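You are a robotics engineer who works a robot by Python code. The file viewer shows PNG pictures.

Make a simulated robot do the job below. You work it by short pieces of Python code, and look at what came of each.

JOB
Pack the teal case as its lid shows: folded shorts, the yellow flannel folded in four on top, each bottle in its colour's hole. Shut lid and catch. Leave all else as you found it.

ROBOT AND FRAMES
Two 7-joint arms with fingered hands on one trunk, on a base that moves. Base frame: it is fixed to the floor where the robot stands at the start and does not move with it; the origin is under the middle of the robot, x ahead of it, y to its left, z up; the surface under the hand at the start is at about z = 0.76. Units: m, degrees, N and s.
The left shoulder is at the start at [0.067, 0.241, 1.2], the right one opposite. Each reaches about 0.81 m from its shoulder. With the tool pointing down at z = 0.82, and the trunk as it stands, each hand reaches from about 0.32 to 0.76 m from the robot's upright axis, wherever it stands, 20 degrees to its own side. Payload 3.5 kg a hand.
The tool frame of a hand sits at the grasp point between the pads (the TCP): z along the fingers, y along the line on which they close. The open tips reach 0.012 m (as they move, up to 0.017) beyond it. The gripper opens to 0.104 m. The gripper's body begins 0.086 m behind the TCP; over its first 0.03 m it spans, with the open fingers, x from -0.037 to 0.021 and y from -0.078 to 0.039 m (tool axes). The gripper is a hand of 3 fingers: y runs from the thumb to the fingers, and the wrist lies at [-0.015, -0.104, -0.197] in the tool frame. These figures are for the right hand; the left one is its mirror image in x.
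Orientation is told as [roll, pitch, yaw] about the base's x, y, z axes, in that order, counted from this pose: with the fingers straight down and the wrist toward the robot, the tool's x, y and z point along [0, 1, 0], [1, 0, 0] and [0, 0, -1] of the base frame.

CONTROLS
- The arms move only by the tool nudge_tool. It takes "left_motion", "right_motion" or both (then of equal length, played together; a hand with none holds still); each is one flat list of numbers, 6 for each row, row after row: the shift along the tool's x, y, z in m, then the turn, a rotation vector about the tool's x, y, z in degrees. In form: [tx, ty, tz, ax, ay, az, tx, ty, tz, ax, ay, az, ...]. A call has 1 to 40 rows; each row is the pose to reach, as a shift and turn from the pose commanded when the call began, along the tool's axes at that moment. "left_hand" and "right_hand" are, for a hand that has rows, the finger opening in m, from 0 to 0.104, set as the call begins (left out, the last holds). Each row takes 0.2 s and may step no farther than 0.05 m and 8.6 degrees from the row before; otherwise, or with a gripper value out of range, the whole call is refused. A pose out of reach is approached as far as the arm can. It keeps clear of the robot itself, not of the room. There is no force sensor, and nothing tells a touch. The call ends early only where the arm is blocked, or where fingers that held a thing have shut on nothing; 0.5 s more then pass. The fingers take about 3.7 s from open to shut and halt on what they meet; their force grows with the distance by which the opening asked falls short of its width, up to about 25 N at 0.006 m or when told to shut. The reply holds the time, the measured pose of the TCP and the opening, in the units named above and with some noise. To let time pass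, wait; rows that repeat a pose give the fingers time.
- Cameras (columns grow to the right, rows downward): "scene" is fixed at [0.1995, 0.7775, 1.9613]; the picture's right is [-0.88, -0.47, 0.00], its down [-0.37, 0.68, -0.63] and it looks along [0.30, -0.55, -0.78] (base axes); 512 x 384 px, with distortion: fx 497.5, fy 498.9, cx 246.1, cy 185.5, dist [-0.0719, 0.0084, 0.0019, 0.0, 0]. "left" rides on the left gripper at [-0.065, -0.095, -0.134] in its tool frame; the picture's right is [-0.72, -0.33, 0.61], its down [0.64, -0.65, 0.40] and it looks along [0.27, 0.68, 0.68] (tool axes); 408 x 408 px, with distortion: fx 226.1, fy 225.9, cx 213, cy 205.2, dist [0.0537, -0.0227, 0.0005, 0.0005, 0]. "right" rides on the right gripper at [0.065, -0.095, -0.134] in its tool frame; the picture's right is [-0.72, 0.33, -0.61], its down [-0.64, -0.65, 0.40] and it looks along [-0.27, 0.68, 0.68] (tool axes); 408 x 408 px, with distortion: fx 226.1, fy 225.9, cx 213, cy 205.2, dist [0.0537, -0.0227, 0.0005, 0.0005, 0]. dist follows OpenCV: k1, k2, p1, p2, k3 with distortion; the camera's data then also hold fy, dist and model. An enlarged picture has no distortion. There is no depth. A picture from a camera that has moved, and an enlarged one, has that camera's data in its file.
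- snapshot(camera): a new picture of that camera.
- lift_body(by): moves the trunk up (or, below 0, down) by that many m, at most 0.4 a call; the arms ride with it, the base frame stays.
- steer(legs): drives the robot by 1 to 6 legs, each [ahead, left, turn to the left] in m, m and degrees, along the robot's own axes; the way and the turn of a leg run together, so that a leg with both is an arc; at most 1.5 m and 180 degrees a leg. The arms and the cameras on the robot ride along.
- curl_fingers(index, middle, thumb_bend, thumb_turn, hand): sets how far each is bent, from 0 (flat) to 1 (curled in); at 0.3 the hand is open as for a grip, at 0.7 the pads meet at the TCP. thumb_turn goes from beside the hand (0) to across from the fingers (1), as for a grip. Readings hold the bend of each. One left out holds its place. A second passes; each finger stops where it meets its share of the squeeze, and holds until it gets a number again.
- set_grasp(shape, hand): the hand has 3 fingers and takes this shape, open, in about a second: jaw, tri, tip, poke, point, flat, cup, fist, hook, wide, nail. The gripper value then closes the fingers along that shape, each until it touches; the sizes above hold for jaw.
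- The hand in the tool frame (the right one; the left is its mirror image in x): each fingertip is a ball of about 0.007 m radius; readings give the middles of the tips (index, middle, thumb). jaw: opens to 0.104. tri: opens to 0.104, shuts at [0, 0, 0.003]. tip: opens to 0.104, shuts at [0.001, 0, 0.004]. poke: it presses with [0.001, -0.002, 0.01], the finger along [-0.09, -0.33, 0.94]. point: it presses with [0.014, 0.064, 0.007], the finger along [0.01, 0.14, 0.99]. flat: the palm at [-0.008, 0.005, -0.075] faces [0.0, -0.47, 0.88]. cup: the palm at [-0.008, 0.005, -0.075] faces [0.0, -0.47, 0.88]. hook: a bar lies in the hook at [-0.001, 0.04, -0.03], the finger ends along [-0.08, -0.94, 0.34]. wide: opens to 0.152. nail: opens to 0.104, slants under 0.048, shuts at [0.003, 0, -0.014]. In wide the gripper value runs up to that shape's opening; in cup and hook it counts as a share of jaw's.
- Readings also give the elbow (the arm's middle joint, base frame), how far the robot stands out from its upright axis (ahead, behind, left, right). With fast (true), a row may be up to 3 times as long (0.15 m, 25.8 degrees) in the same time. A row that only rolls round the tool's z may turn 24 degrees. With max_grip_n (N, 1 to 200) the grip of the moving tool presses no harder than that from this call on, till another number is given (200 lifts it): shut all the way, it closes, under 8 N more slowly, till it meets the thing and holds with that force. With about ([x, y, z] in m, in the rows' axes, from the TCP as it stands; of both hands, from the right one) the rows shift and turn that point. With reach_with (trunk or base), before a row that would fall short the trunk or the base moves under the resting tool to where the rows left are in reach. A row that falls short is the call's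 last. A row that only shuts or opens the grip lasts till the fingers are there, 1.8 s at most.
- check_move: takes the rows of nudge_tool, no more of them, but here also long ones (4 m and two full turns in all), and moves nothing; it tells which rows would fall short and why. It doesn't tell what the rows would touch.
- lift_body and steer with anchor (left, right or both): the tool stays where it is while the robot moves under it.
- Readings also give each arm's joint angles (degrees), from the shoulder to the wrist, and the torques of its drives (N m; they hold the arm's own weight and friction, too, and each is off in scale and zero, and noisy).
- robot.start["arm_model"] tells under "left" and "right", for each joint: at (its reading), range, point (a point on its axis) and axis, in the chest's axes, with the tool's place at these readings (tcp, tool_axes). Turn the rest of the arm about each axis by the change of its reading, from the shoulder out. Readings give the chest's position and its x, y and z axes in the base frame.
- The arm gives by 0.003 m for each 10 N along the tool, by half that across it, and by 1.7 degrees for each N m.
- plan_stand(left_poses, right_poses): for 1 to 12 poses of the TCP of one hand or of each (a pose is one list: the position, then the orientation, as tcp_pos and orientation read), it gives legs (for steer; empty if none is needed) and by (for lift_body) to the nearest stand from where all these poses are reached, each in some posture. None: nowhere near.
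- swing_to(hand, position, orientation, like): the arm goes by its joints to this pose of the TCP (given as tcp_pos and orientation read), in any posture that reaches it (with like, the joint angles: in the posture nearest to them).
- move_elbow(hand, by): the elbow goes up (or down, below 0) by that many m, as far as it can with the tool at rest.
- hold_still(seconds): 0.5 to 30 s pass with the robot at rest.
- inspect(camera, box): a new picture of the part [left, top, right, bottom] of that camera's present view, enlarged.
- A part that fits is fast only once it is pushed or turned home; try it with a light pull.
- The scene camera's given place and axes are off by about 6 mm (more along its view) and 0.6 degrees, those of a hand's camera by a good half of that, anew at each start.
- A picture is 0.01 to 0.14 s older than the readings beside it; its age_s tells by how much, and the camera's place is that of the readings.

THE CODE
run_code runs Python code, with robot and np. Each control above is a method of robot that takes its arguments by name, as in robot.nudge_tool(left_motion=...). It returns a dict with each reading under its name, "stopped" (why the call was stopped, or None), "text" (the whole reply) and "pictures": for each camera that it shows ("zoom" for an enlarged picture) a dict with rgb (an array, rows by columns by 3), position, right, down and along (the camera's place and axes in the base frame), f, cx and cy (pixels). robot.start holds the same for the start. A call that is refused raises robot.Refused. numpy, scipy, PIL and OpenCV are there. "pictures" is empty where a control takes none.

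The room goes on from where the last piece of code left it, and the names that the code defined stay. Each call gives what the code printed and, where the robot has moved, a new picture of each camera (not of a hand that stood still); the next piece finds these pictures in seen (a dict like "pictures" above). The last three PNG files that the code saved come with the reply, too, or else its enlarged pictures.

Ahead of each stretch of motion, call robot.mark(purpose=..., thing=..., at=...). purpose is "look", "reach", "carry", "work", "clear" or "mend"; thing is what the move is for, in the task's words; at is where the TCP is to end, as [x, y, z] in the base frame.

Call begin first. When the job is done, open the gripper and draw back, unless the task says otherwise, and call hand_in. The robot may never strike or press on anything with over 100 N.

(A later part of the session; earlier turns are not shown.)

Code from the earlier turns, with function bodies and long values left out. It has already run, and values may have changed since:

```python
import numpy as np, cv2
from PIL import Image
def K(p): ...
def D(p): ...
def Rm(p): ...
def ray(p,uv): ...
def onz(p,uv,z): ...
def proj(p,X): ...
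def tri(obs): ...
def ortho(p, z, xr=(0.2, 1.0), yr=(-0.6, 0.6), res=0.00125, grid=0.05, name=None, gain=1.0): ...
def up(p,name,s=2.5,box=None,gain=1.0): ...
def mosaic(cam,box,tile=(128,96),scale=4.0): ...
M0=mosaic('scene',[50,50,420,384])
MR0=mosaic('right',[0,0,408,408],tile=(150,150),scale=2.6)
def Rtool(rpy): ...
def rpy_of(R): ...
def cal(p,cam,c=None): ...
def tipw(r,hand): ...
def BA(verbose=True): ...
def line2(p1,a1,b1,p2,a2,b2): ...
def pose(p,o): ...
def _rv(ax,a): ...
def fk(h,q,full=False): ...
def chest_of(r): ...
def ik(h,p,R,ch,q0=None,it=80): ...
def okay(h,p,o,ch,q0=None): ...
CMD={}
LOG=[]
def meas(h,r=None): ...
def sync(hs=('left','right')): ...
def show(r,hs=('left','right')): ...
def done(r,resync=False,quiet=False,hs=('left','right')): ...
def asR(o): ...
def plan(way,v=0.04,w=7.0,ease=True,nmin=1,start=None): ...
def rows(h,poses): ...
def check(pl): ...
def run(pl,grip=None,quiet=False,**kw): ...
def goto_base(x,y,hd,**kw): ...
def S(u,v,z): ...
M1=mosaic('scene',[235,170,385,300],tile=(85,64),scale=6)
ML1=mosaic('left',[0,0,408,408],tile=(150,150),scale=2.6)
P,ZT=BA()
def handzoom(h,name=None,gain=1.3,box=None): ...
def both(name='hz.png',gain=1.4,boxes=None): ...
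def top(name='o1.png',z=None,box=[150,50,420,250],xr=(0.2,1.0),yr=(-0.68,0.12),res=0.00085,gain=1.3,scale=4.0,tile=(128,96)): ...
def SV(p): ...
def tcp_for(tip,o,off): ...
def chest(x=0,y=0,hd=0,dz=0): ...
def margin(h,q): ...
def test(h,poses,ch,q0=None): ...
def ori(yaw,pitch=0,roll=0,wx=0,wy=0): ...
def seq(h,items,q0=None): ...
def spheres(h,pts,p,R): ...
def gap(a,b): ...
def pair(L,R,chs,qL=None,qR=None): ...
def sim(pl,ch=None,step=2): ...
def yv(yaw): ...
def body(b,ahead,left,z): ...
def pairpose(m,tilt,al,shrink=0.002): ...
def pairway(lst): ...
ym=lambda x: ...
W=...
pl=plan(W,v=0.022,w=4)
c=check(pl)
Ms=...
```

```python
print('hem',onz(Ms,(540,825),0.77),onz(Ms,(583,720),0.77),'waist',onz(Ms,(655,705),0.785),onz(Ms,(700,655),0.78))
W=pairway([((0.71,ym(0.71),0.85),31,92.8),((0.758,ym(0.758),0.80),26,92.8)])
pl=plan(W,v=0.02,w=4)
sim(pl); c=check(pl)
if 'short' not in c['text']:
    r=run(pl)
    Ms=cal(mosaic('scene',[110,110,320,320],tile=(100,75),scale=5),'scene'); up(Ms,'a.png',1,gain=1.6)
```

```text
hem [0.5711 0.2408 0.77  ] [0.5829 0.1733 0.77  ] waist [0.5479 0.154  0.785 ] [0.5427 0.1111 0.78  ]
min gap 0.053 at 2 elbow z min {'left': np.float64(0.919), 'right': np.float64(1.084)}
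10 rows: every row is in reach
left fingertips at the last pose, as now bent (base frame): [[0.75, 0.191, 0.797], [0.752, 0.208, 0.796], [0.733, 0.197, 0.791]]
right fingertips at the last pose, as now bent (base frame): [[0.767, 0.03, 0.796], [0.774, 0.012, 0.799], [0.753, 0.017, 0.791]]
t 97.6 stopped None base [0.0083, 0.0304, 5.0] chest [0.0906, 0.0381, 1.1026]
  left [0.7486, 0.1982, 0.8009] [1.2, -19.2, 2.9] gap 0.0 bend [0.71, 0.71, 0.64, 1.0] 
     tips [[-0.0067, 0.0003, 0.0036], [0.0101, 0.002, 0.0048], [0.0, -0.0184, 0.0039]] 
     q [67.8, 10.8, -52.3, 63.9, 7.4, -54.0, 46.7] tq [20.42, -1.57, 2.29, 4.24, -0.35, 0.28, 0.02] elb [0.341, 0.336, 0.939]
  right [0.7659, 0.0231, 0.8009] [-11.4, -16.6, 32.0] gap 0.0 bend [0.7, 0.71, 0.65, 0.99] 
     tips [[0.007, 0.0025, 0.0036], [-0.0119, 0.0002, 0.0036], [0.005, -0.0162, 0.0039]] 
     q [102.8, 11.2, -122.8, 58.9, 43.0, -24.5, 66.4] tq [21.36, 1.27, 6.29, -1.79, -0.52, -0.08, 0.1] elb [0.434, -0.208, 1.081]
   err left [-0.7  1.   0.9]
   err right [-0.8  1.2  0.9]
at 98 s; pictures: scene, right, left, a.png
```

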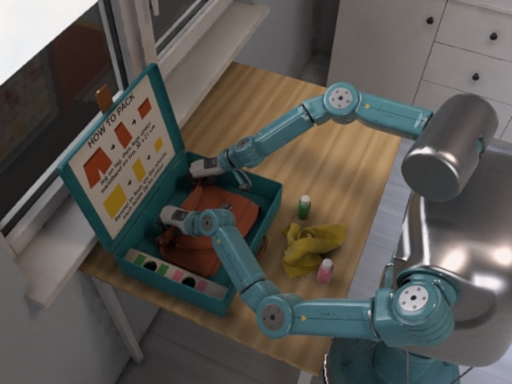

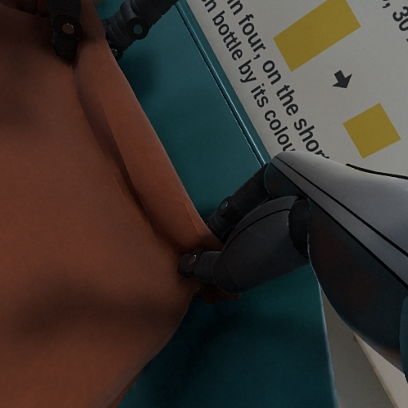

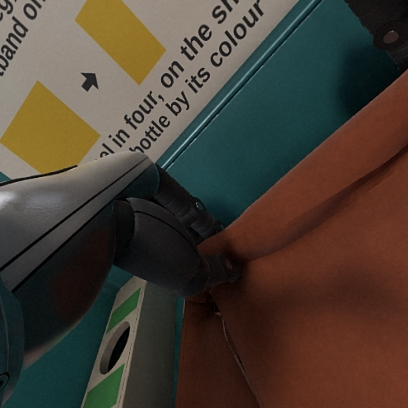

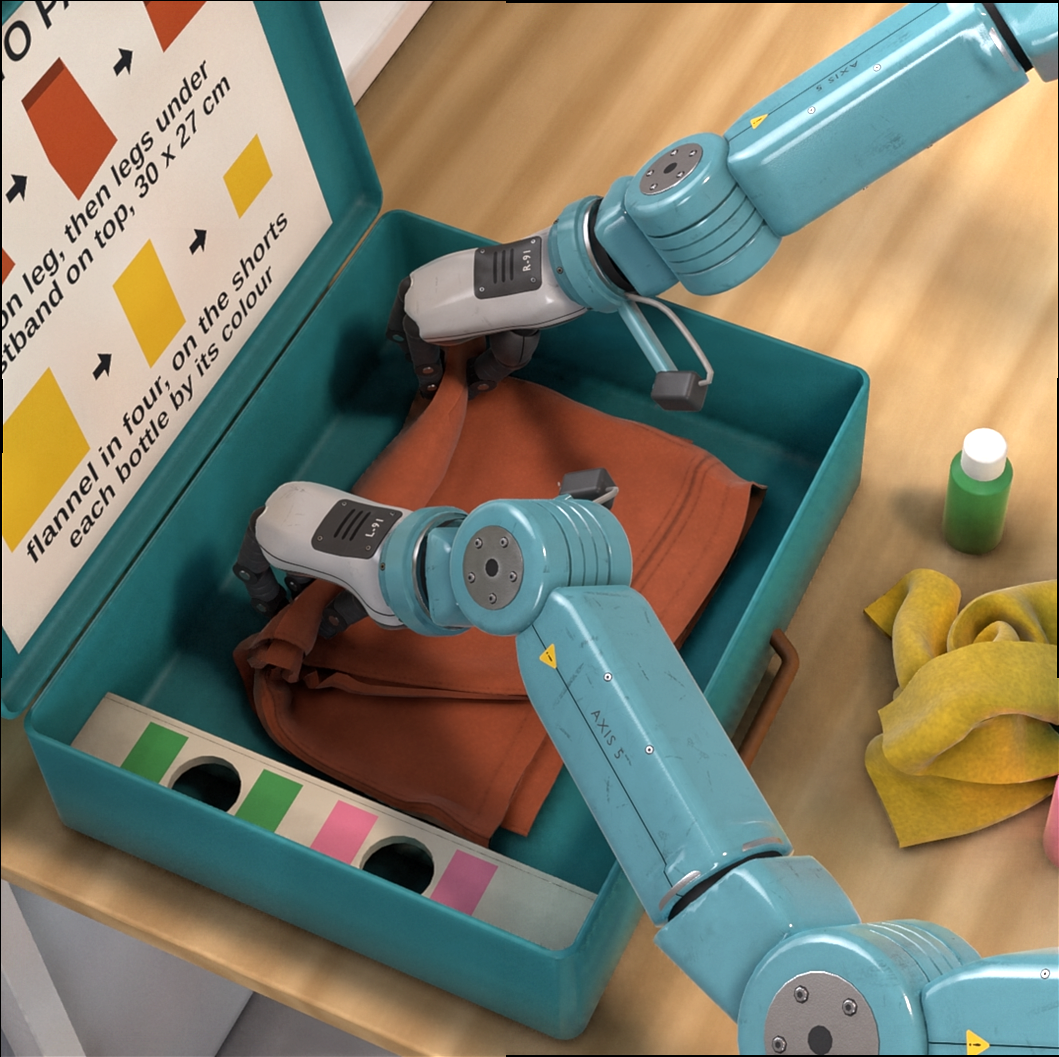

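```python
robot.mark(purpose='clear',thing='folded shorts',at=[0.56,0.22,0.95])
pL,RL=CMD['left']; pR,RR=CMD['right']
hold={'left':[(pL+np.array([-0.004,0,0.0])*t,RL) for t in (0.25,0.5,0.75,1,1)],'right':[(pR+np.array([-0.004,0,0.0])*t,RR) for t in (0.25,0.5,0.75,1,1)]}
p1=plan({'left':[(pL+[-0.008,0,0.06],RL),((0.67,0.21,0.93),ori(0,-15)),((0.55,0.22,0.95),ori(-5,-8))],'right':[(pR+[-0.008,0,0.06],RR),((0.68,-0.01,0.93),ori(25,-12)),((0.55,-0.08,0.95),ori(20,-8))]},v=0.035,start={h:hold[h][-1] for h in hold})
pl={h:hold[h]+p1[h] for h in p1}
sim(pl); c=check(pl)
if 'short' not in c['text']:
    r=run(pl,grip={'left':0.048,'right':0.048})
    Ms=cal(mosaic('scene',[110,110,320,320],tile=(100,75),scale=5),'scene'); up(Ms,'a.png',1,gain=1.6)
```

```text
min gap 0.053 at 6 elbow z min {'left': np.float64(0.938), 'right': np.float64(1.081)}
16 rows: every row is in reach
left fingertips at the last pose, as now bent (base frame): [[0.549, 0.214, 0.947], [0.553, 0.23, 0.946], [0.532, 0.222, 0.944]]
right fingertips at the last pose, as now bent (base frame): [[0.551, -0.072, 0.947], [0.554, -0.091, 0.946], [0.534, -0.081, 0.944]]
t 102.2 stopped None base [0.0083, 0.0304, 5.0] chest [0.091, 0.0381, 1.1025]
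  left [0.5494, 0.221, 0.9497] [0.0, -8.0, -4.8] gap 0.0486 bend [0.51, 0.51, 0.51, 1.0] 
     tips [[-0.0061, 0.0322, 0.0038], [0.0111, 0.0311, 0.0036], [0.0, -0.0314, 0.0037]] 
     q [69.0, 32.3, -41.7, 121.4, 37.2, -99.6, 45.7] tq [16.93, 1.21, 2.88, 2.07, -0.35, 0.25, -0.08] elb [0.307, 0.444, 0.967]
  right [0.5497, -0.0792, 0.9502] [-0.1, -7.9, 20.0] gap 0.049 bend [0.52, 0.52, 0.5, 1.0] 
     tips [[0.0047, 0.0306, 0.003], [-0.0111, 0.0305, 0.0044], [0.0002, -0.0322, 0.0029]] 
     q [131.4, 50.2, -115.6, 127.5, 57.9, -57.7, 75.1] tq [14.47, -1.14, 8.11, -1.8, -0.64, 0.23, 0.02] elb [0.343, -0.397, 1.188]
   err left [-0.6  1.  -0.3]
   err right [-0.3  0.8  0.2]
at 102 s; pictures: scene, right, left, a.png
```

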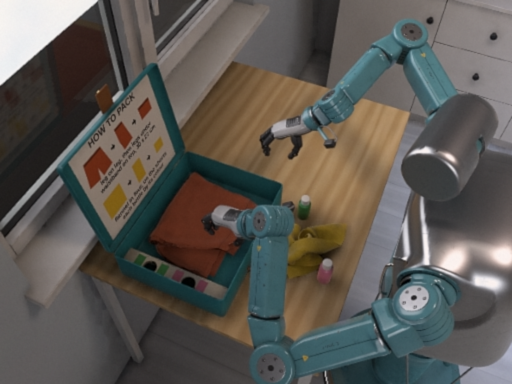

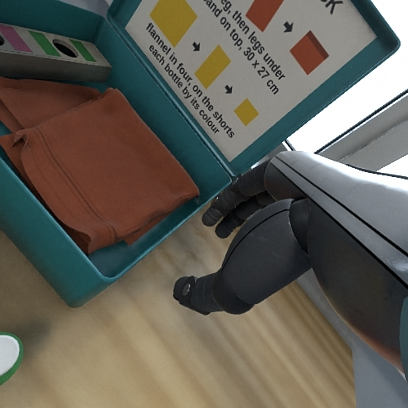

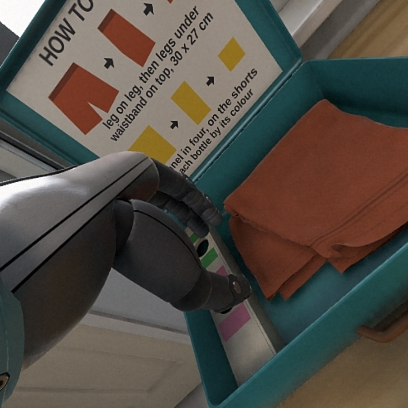

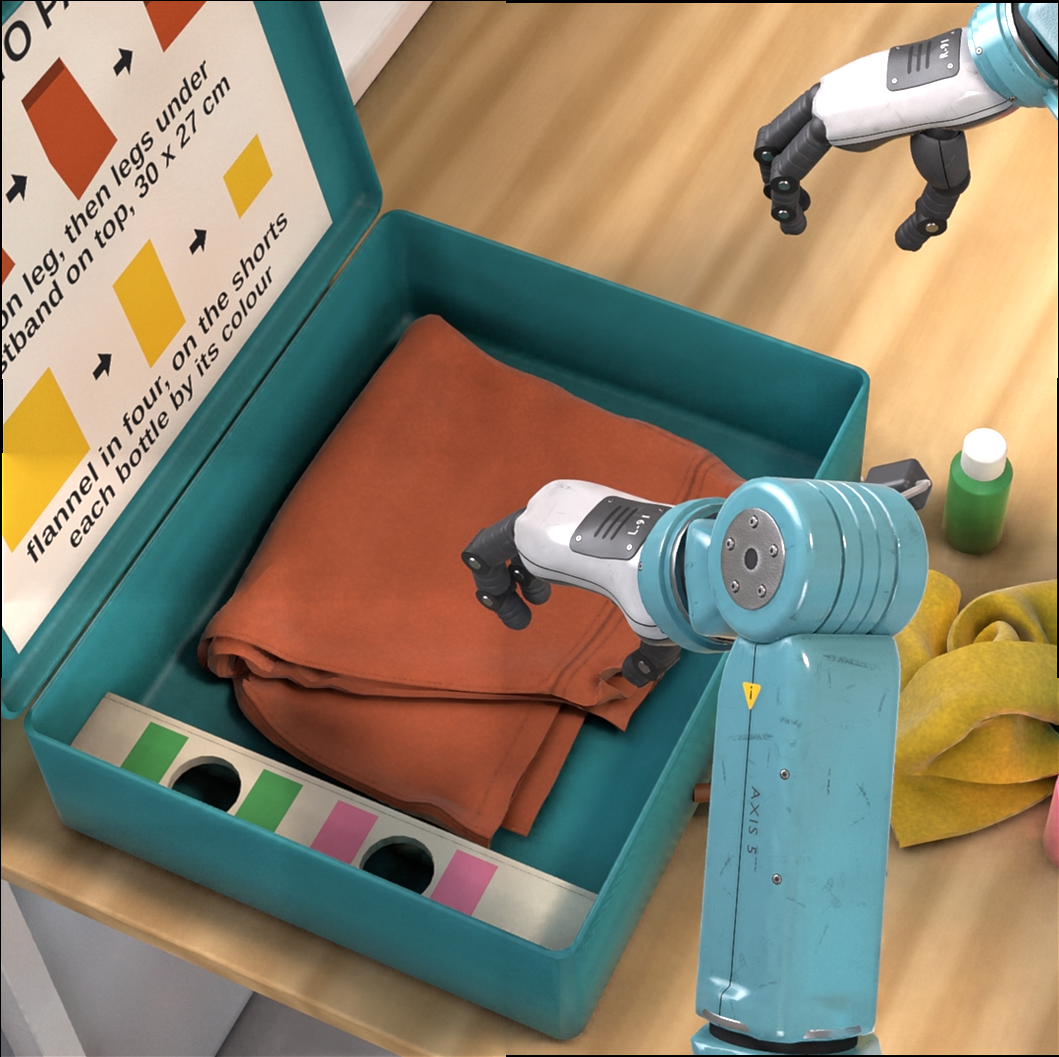

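```python
robot.mark(purpose='reach',thing='yellow flannel',at=[0.335,-0.065,0.775])
r=goto_base(-0.135,-0.01,3)
Mf=cal(mosaic('scene',[265,195,360,295],tile=(68,51),scale=8),'scene'); up(Mf,'a.png',1,gain=1.5)
MLf=cal(mosaic('left',[220,170,408,408],tile=(80,80),scale=4.5),'left'); up(MLf,'ml.png',1,gain=1.7)
MRf=cal(mosaic('right',[0,60,190,330],tile=(80,80),scale=4.2),'right'); up(MRf,'mr.png',1,gain=1.5)
```

```text
t 103.8 stopped None base [-0.1339, -0.0101, 3.2] chest [-0.051, -0.0059, 1.1026]
  left [0.4137, 0.1611, 0.9507] [0.0, -8.0, -6.8] gap 0.0486 bend [0.51, 0.51, 0.51, 1.0] 
     tips [[-0.0061, 0.0322, 0.0038], [0.0111, 0.0311, 0.0036], [0.0, -0.0314, 0.0037]] 
     q [69.1, 32.3, -41.7, 121.4, 37.2, -99.6, 45.6] tq [16.05, 1.74, 2.98, 2.23, -0.43, 0.32, -0.05] elb [0.18, 0.393, 0.968]
  right [0.4034, -0.1391, 0.9507] [-0.1, -7.9, 18.1] gap 0.049 bend [0.52, 0.52, 0.5, 1.0] 
     tips [[0.0047, 0.0306, 0.003], [-0.0111, 0.0305, 0.0044], [0.0002, -0.0322, 0.0029]] 
     q [131.4, 50.3, -115.6, 127.5, 58.0, -57.6, 75.0] tq [14.1, -0.86, 7.74, -1.29, -0.83, 0.2, 0.08] elb [0.186, -0.449, 1.188]
at 104 s; pictures: scene, right, left, a.png, ml.png, mr.png
```

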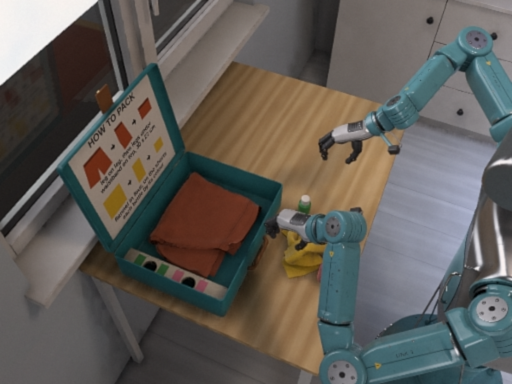

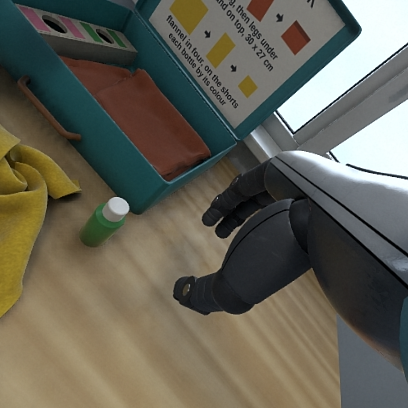

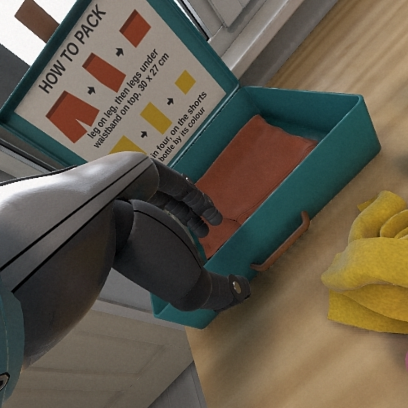

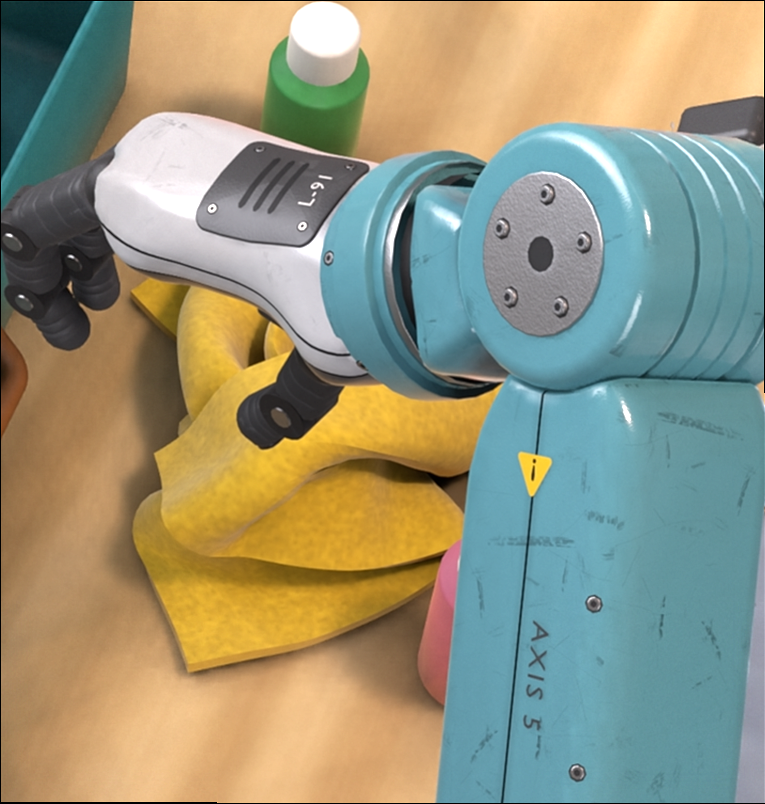

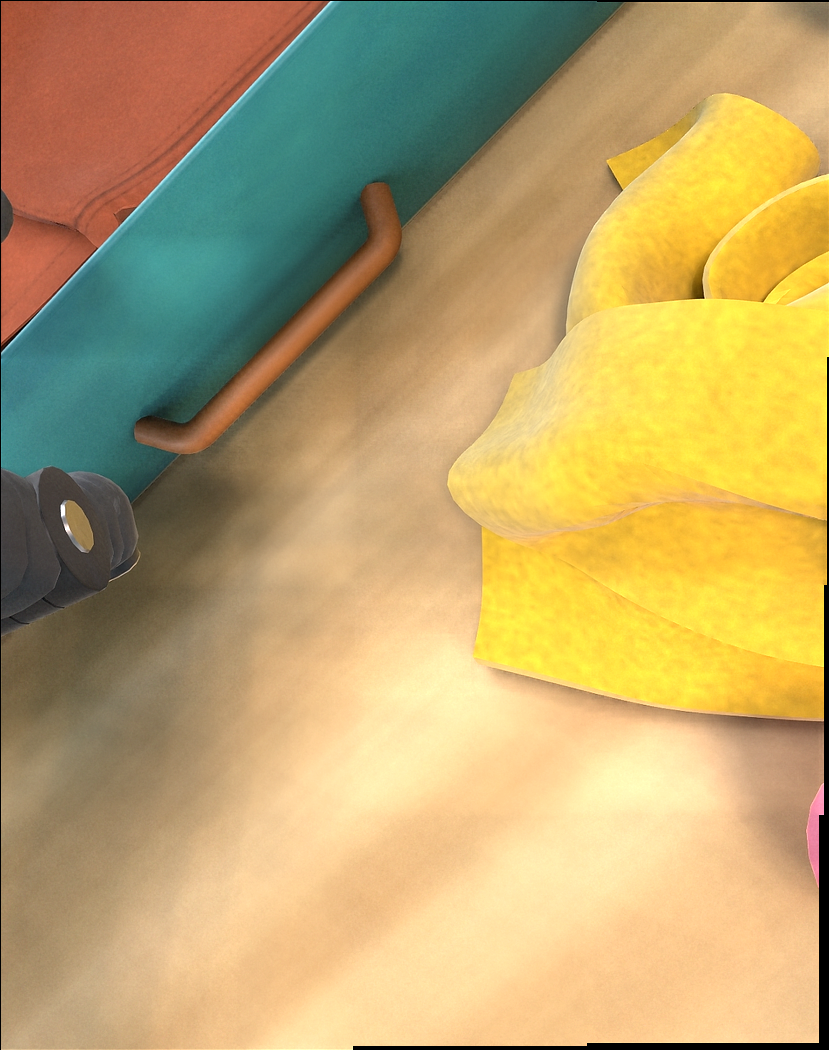

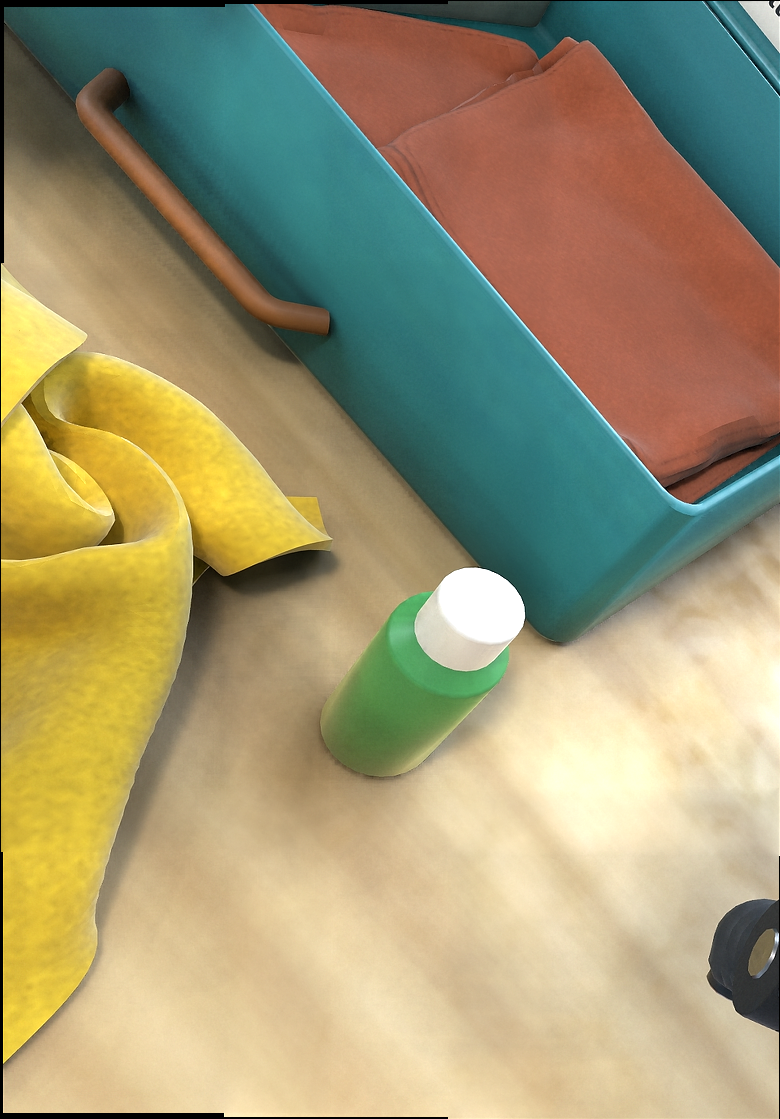

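```python
for i,r_ in enumerate(LOG): print(i,r_['clock'],list(r_['pictures']),end=' | ')
def find(t): return min(LOG,key=lambda r_:abs(r_['clock']-t))
ims=[]
for t,cam,box in ((69.5,'right',(40,20,200,180)),(64.9,'right',(150,0,340,100)),(19.4,'left',(75,255,250,390)),(27.4,'left',(170,310,350,408))):
    p=find(t)['pictures'][cam]; I=Image.fromarray(np.clip(p['rgb']*1.6,0,255).astype(np.uint8)).crop(box); s=600/max(I.size); ims.append(I.resize((int(I.width*s),int(I.height*s)),Image.LANCZOS))
W_=Image.new('RGB',(1200,1100))
for k,I in enumerate(ims): W_.paste(I,((k%2)*600,(k//2)*600))
W_.save('a.png')
up(M1,'b.png',2.6,box=(260,300,690,680),gain=1.5)
up(ML1,'c.png',2.2,box=(490,760,1039,1040),gain=1.6)
```

```text
0 2.2 [] | 1 5.3 [] | 2 6.7 [] | 3 9.2 [] | 4 11.3 [] | 5 14.3 [] | 6 16.0 [] | 7 19.4 [] | 8 21.3 [] | 9 25.5 [] | 10 27.4 [] | 11 31.5 [] | 12 35.1 [] | 13 37.2 [] | 14 41.4 [] | 15 43.1 [] | 16 45.8 [] | 17 47.2 [] | 18 50.1 [] | 19 52.0 [] | 20 54.5 [] | 21 56.8 [] | 22 59.3 [] | 23 61.7 [] | 24 64.9 [] | 25 69.5 [] | 26 71.4 [] | 27 74.6 [] | 28 76.2 [] | 29 79.5 [] | 30 85.8 [] | 31 89.5 [] | 32 95.0 [] | 33 97.6 [] | 34 102.2 [] | 35 103.8 [] | Traceback (most recent call last):
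  File "code56", line 6, in <module>
    p=find(t)['pictures'][cam]; I=Image.fromarray(np.clip(p['rgb']*1.6,0,255).astype(np.uint8)).crop(box); s=600/max(I.size); ims.append(I.resize((int(I.width*s),int(I.height*s)),Image.LANCZOS))
      ~~~~~~~~~~~~~~~~~~~^^^^^
KeyError: 'right'
at 104 s; pictures: none, as the robot has not moved
```

```python
import os,glob
fs=sorted(glob.glob('*.png')); print(len(fs),[f for f in fs if 'zoom' not in f][:200])
up(M1,'b.png',2.6,box=(260,300,690,680),gain=1.5)
up(ML1,'c.png',2.2,box=(490,760,1039,1040),gain=1.6)
```

```text
17 ['a.png', 'b.png', 'c.png', 'hz.png', 'm0.png', 'm1.png', 'mb.png', 'ml.png', 'ml0.png', 'ml1.png', 'mr.png', 'mr0.png', 'mr1.png', 'ms.png', 'o1.png', 'o2.png', 'o3.png']
at 104 s; pictures: b.png, c.png
```

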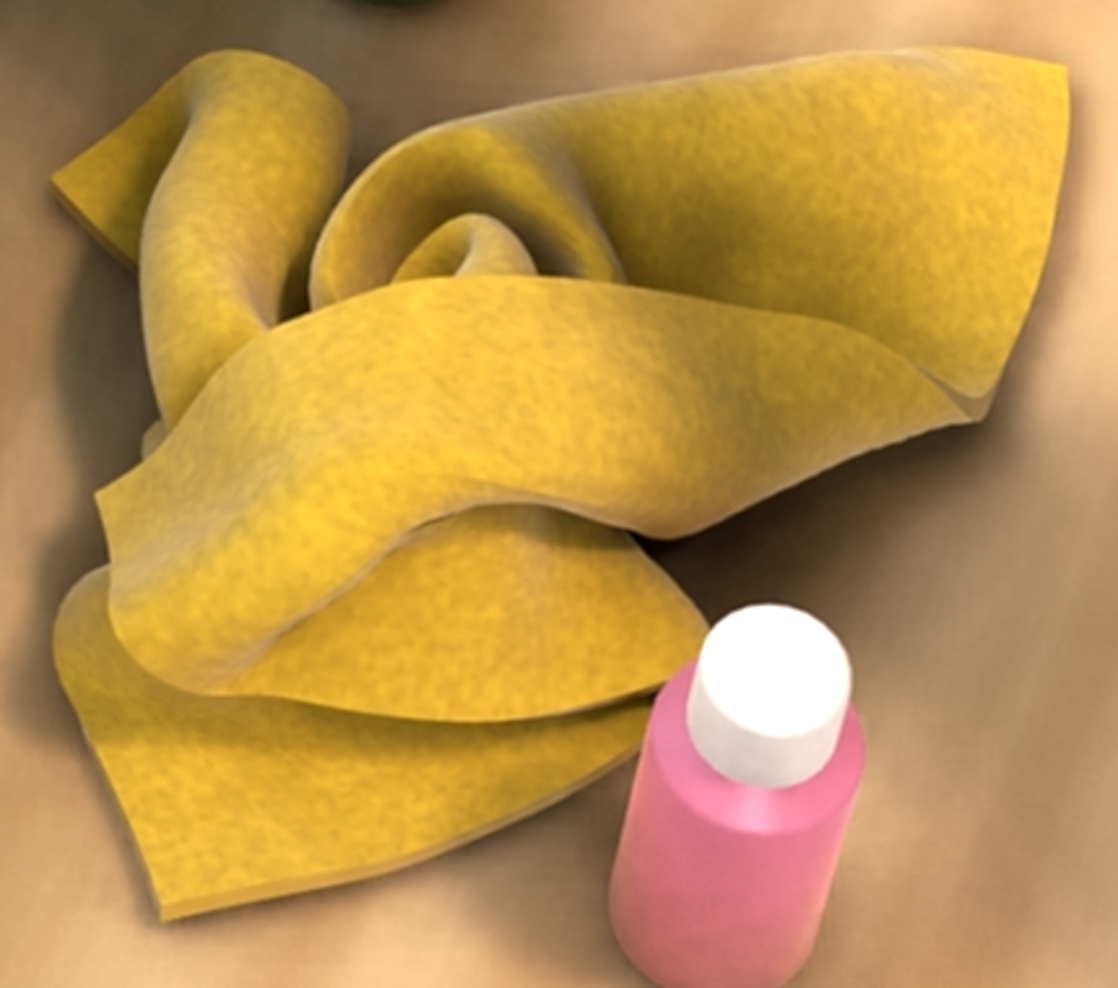

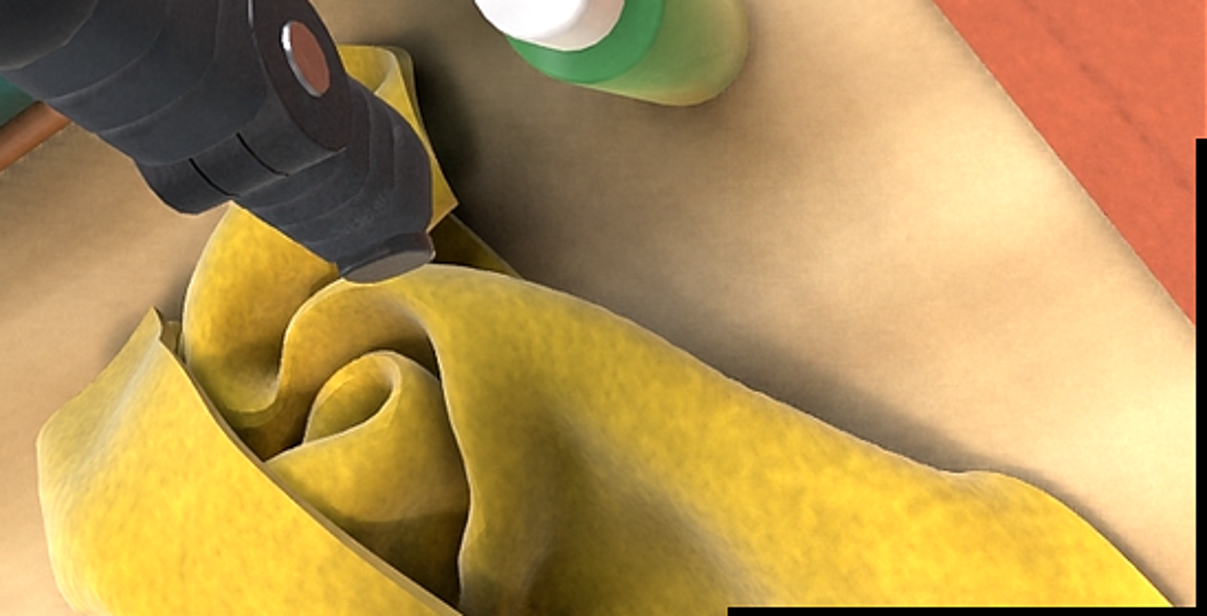

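```python
cM1=cal(M1,'scene'); cL1=cal(ML1,'left'); cR0=cal(MR0,'right')
def b2(u,v): return (260+u/2.6,300+v/2.6)
print('D',tri([(cM1,b2(97,495)),(cL1,(561.4,900)),(MRf,(87,335)),(MLf,(514,373)),(Mf,(155,453))]))
print('C',tri([(cM1,b2(162,912)),(MLf,(474,657)),(Mf,(188,667))]))
print('B',tri([(cM1,b2(53,182)),(MLf,(607,160)),(MRf,(318,497))]))
print('A',P['flc'],'A hump',tri([(cM1,b2(940,48)),(cR0,(116,675)),(MRf,(97,945))]))
print('left bulge',tri([(cM1,b2(125,650)),(MLf,(448,483)),(cL1,(490+38/2.2,760+440/2.2))]))
print('top edge',line2(cM1,b2(250,340),b2(400,283),cL1,(490+170/2.2,760+360/2.2),(490+270/2.2,760+465/2.2)))
print('top edge2',line2(cM1,b2(450,277),b2(650,288),cL1,(490+290/2.2,760+485/2.2),(490+450/2.2,760+607/2.2)))
print('fold pt',onz(cM1,b2(985,415),0.765),onz(cM1,b2(985,415),0.785),onz(cM1,b2(985,415),0.80))
print('handle',tri([(MLf,(140,430)),(MRf,(112,75))]),tri([(MLf,(377,187)),(MRf,(325,322))]),tri([(MLf,(195,440)),(MRf,(90,105))]))
print('pink cap',tri([(cM1,(557,556)),(cal(M0,'scene'),(1130,859))])[0], onz(cM1,(557,556),0.844))
ortho(cM1,0.775,xr=(0.27,0.55),yr=(-0.12,0.2),res=0.0003,grid=0.02,name='o1.png',gain=1.4)
```

```text
D (array([0.4393, 0.0976, 0.7815]), array([0.0005, 0.001 , 0.0015, 0.0009, 0.0003]))
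C (array([0.3968, 0.1588, 0.767 ]), array([0.0003, 0.0002, 0.0001]))
B (array([0.4786, 0.0317, 0.7655]), array([0.0009, 0.0003, 0.0011]))
A [ 0.323  -0.0803  0.7653] A hump (array([ 0.3487, -0.0678,  0.7745]), array([0.005 , 0.0019, 0.0032]))
left bulge (array([0.4204, 0.1312, 0.7962]), array([0.002 , 0.0009, 0.0011]))
top edge [array([0.4222, 0.0753, 0.8134]), array([0.4026, 0.057 , 0.8209])]
top edge2 [array([0.3953, 0.0523, 0.8217]), array([0.3657, 0.0298, 0.809 ])]
fold pt [ 0.3084 -0.0022  0.765 ] [0.3066 0.0108 0.785 ] [0.3052 0.0206 0.8   ]
handle (array([0.5022, 0.1961, 0.7909]), array([0.0002, 0.0002])) (array([0.5096, 0.0844, 0.7905]), array([0.0001, 0.0001])) (array([0.4871, 0.1827, 0.7894]), array([0.001, 0.001]))
pink cap [0.1991 0.7757 1.9611] [0.3145 0.1107 0.844 ]
at 104 s; pictures: o1.png
```

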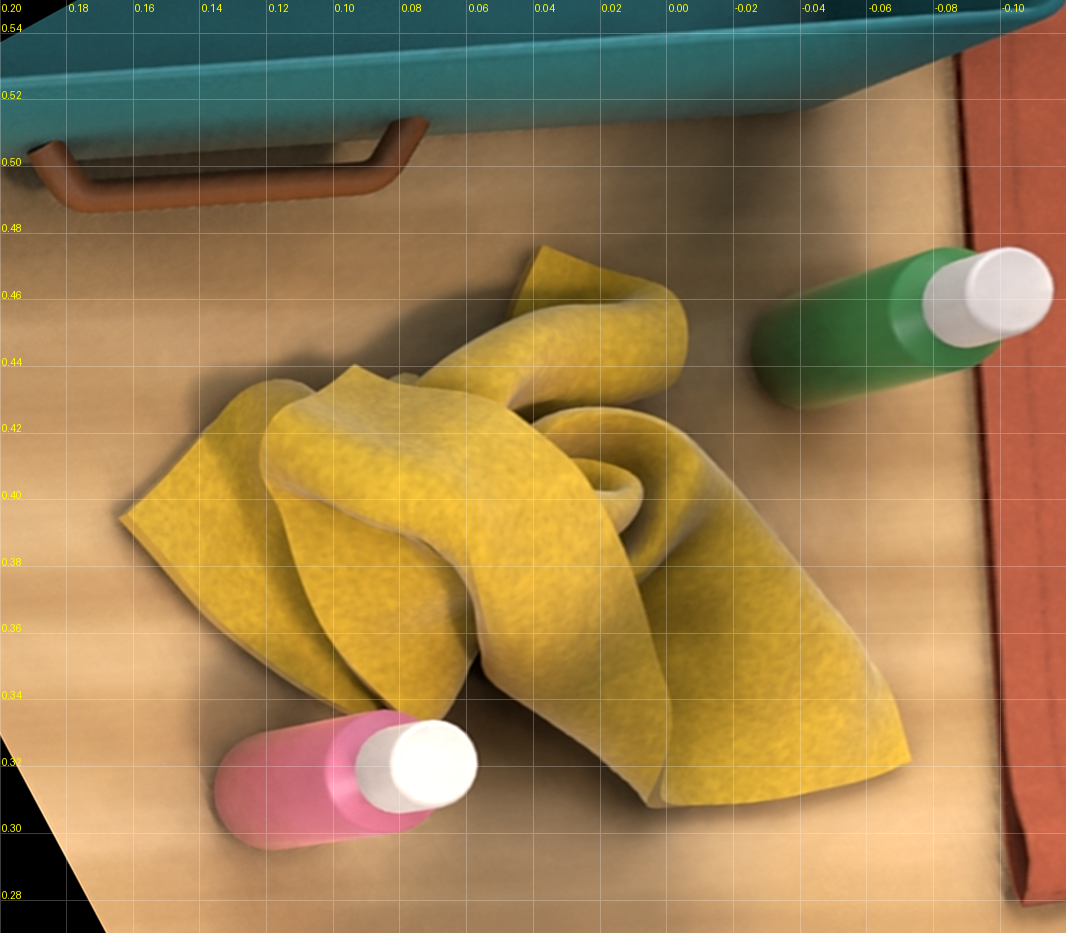

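```python
A=np.array([0.323,-0.0803,0.7653]); yR=57; oR=ori(yR,-2)
tR=A-0.015*yv(yR); tR[2]=0.7690
sR=tR-oR@np.array([0,-0.0322,0.003]); print(sR)
pl=plan({'left':[((0.415,0.125,0.90),ori(3,-3)),((0.416,0.108,0.85),ori(10,0))],'right':[((0.355,-0.10,0.87),ori(40,-4)),(sR+[0,0,0.028],oR)]},v=0.028,w=6)
sim(pl); c=check(pl)
if 'short' not in c['text']:
    r=run(pl)
    MLf=cal(mosaic('left',[150,160,380,408],tile=(90,90),scale=4.2),'left'); up(MLf,'ml.png',1,gain=1.3)
    MRf=cal(mosaic('right',[90,120,270,330],tile=(80,80),scale=4.5),'right'); up(MRf,'mr.png',1,gain=1.3)
```

```text
[ 0.3323 -0.066   0.7731]
min gap 0.080 at 8 elbow z min {'left': np.float64(0.928), 'right': np.float64(1.128)}
9 rows: every row is in reach
left fingertips at the last pose, as now bent (base frame): [[0.449, 0.108, 0.846], [0.445, 0.124, 0.846], [0.385, 0.103, 0.847]]
right fingertips at the last pose, as now bent (base frame): [[0.346, -0.037, 0.798], [0.359, -0.046, 0.798], [0.315, -0.092, 0.797]]
t 106.0 stopped None base [-0.1319, -0.0122, 3.2] chest [-0.0519, -0.0058, 1.1046]
  left [0.4157, 0.1082, 0.8497] [0.0, 0.0, 10.0] gap 0.0486 bend [0.51, 0.51, 0.51, 1.0] 
     tips [[-0.0061, 0.0322, 0.0038], [0.0111, 0.0311, 0.0036], [0.0, -0.0314, 0.0037]] 
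     q [63.4, 19.3, -53.2, 109.4, 20.6, -104.8, 62.0] tq [16.23, -0.58, 2.7, 3.59, -0.47, 0.22, -0.08] elb [0.187, 0.3261, 0.928]
  right [0.3322, -0.0657, 0.8007] [0.2, -2.0, 57.0] gap 0.049 bend [0.52, 0.52, 0.5, 1.0] 
     tips [[0.0047, 0.0306, 0.003], [-0.0111, 0.0305, 0.0044], [0.0002, -0.0322, 0.0029]] 
     q [112.5, 40.6, -123.9, 122.2, 47.5, -31.5, 51.8] tq [15.02, 0.45, 8.05, -0.09, -0.52, 0.26, 0.1] elb [0.234, -0.41, 1.125]
   err left [-0.3  0.2 -0.3]
   err right [-0.1  0.3 -0.4]
at 106 s; pictures: scene, right, left, ml.png, mr.png
```

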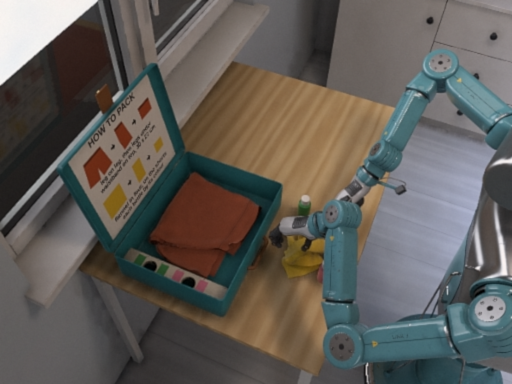

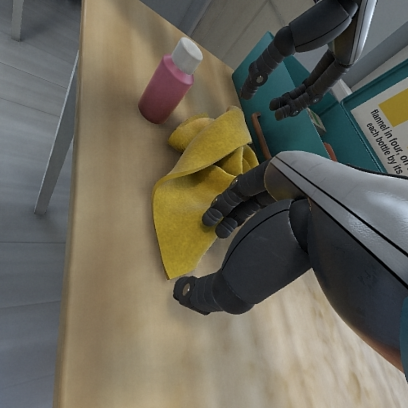

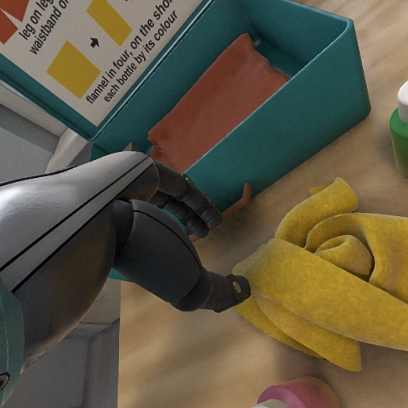

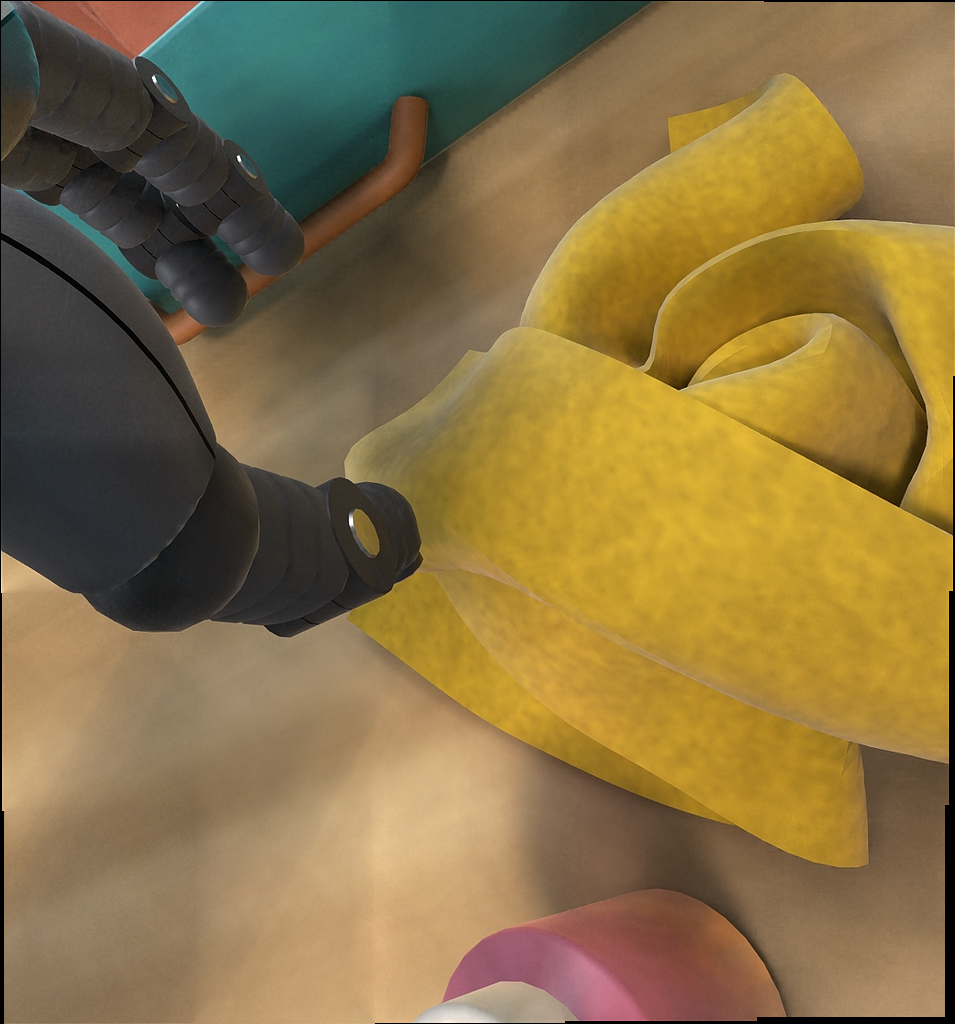

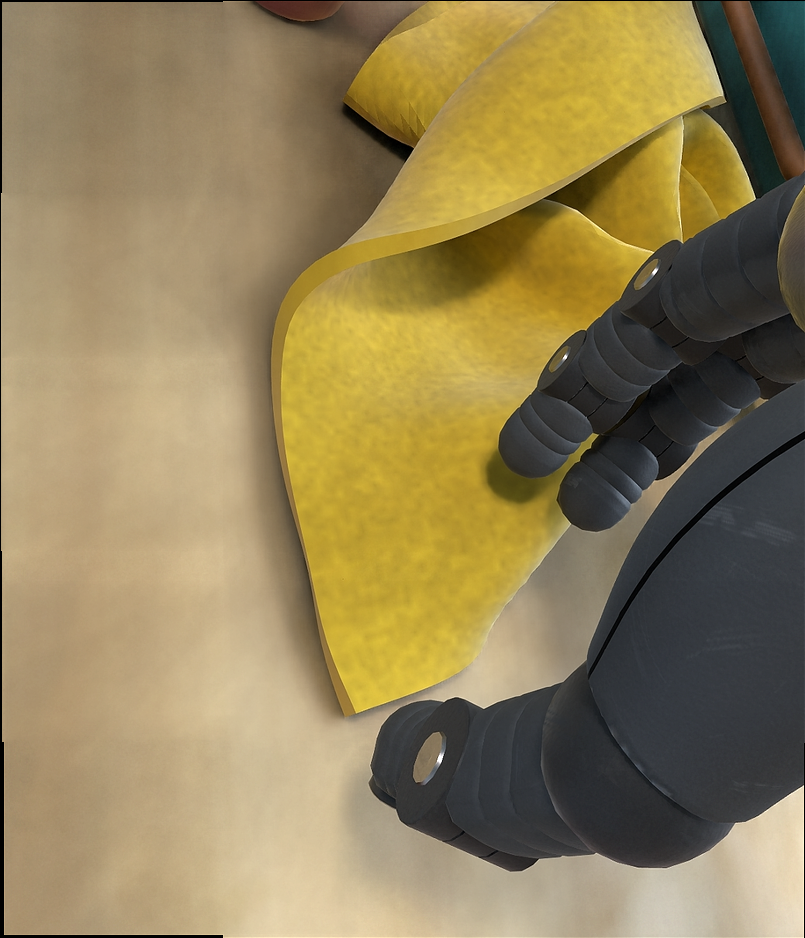

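```python
print('A',tri([(MRf,(354,713)),(cM1,(670,325)),(cR0,(81,762))]))
yR=68; oR=ori(yR,-2)
tR=np.array([0.3255,-0.079,0.7690])-0.016*yv(yR)
sR=tR-oR@np.array([0,-0.0322,0.003]); sL=np.array([0.419,0.1045,0.7985]); oL=ori(6,2)
pl=plan({'left':[(sL+[0,0,0.02],oL),(sL,oL)],'right':[(sR+[0,0,0.014],oR),(sR,oR)]},v=0.014,w=4)
sim(pl); c=check(pl)
if 'short' not in c['text']:
    r=run(pl); print(tipw(r,'left'),tipw(r,'right'))
    both(gain=1.4,boxes=[[150,160,330,340],[110,150,290,330]])
```

```text
A (array([ 0.3226, -0.0799,  0.7655]), array([0.0007, 0.0003, 0.0005]))
min gap 0.066 at 5 elbow z min {'left': np.float64(0.912), 'right': np.float64(1.128)}
6 rows: every row is in reach
left fingertips at the last pose, as now bent (base frame): [[0.452, 0.102, 0.793], [0.449, 0.119, 0.793], [0.388, 0.101, 0.796]]
right fingertips at the last pose, as now bent (base frame): [[0.339, -0.033, 0.77], [0.354, -0.039, 0.77], [0.32, -0.093, 0.769]]
t 107.6 stopped None base [-0.1319, -0.0122, 3.2] chest [-0.0515, -0.0059, 1.1029]
  left [0.4189, 0.1041, 0.7988] [-0.2, 2.1, 5.9] gap 0.0485 bend [0.51, 0.51, 0.51, 1.0] 
     tips [[-0.0061, 0.0322, 0.0038], [0.0111, 0.0311, 0.0036], [0.0, -0.0314, 0.0037]] 
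     q [60.1, 20.6, -55.7, 105.0, 20.9, -95.7, 59.6] tq [15.26, -0.35, 2.49, 3.93, -0.25, 0.08, -0.11] elb [0.174, 0.331, 0.912]
  right [0.3315, -0.0637, 0.7746] [0.0, -2.4, 67.9] gap 0.0492 bend [0.52, 0.52, 0.5, 1.0] 
     tips [[0.0047, 0.0306, 0.003], [-0.0111, 0.0316, 0.0031], [0.0002, -0.0322, 0.0029]] 
     q [113.0, 37.4, -129.7, 116.4, 55.5, -19.9, 35.7] tq [13.6, 0.75, 5.91, -0.33, -0.22, -0.03, 0.09] elb [0.242, -0.397, 1.124]
   err left [-0.1 -0.4  0.3]
   err right [-0.   0.4  1.5]
[[0.4514 0.1013 0.7938]
 [0.4485 0.1183 0.794 ]
 [0.3876 0.1008 0.7963]] [[ 0.3387 -0.0335  0.7729]
 [ 0.3537 -0.0385  0.7728]
 [ 0.3193 -0.0933  0.7704]]
at 108 s; pictures: scene, right, left, hz.png
```

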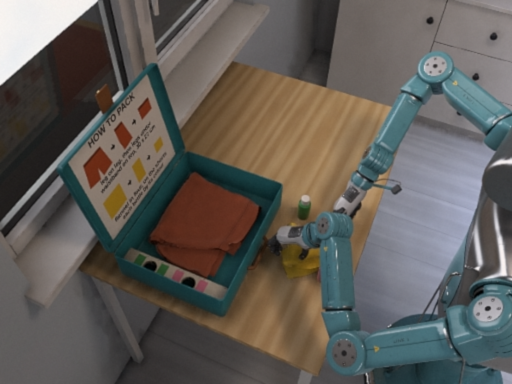

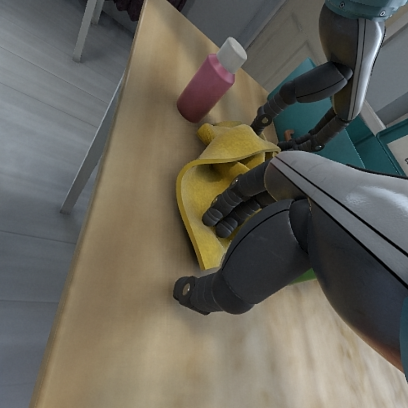

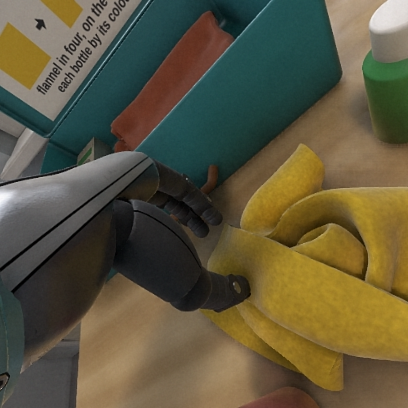

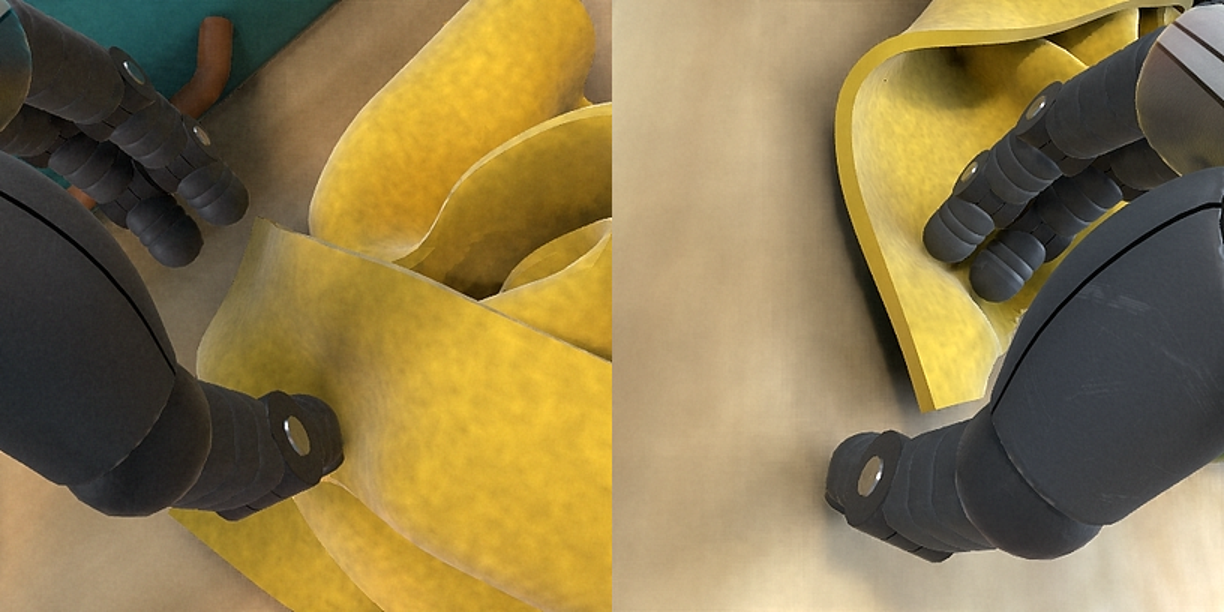

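```python
a=cal(robot.inspect(camera='right',box=[215,95,305,185])['pictures']['zoom'],'right'); up(a,'a.png',2,gain=1.8)
b=cal(robot.inspect(camera='left',box=[185,195,285,295])['pictures']['zoom'],'left'); up(b,'b.png',2,gain=1.6)
c_=cal(robot.inspect(camera='scene',box=[270,215,330,275])['pictures']['zoom'],'scene'); up(c_,'c.png',1.8,gain=1.6)
```

```text
at 108 s; pictures: a.png, b.png, c.png
```

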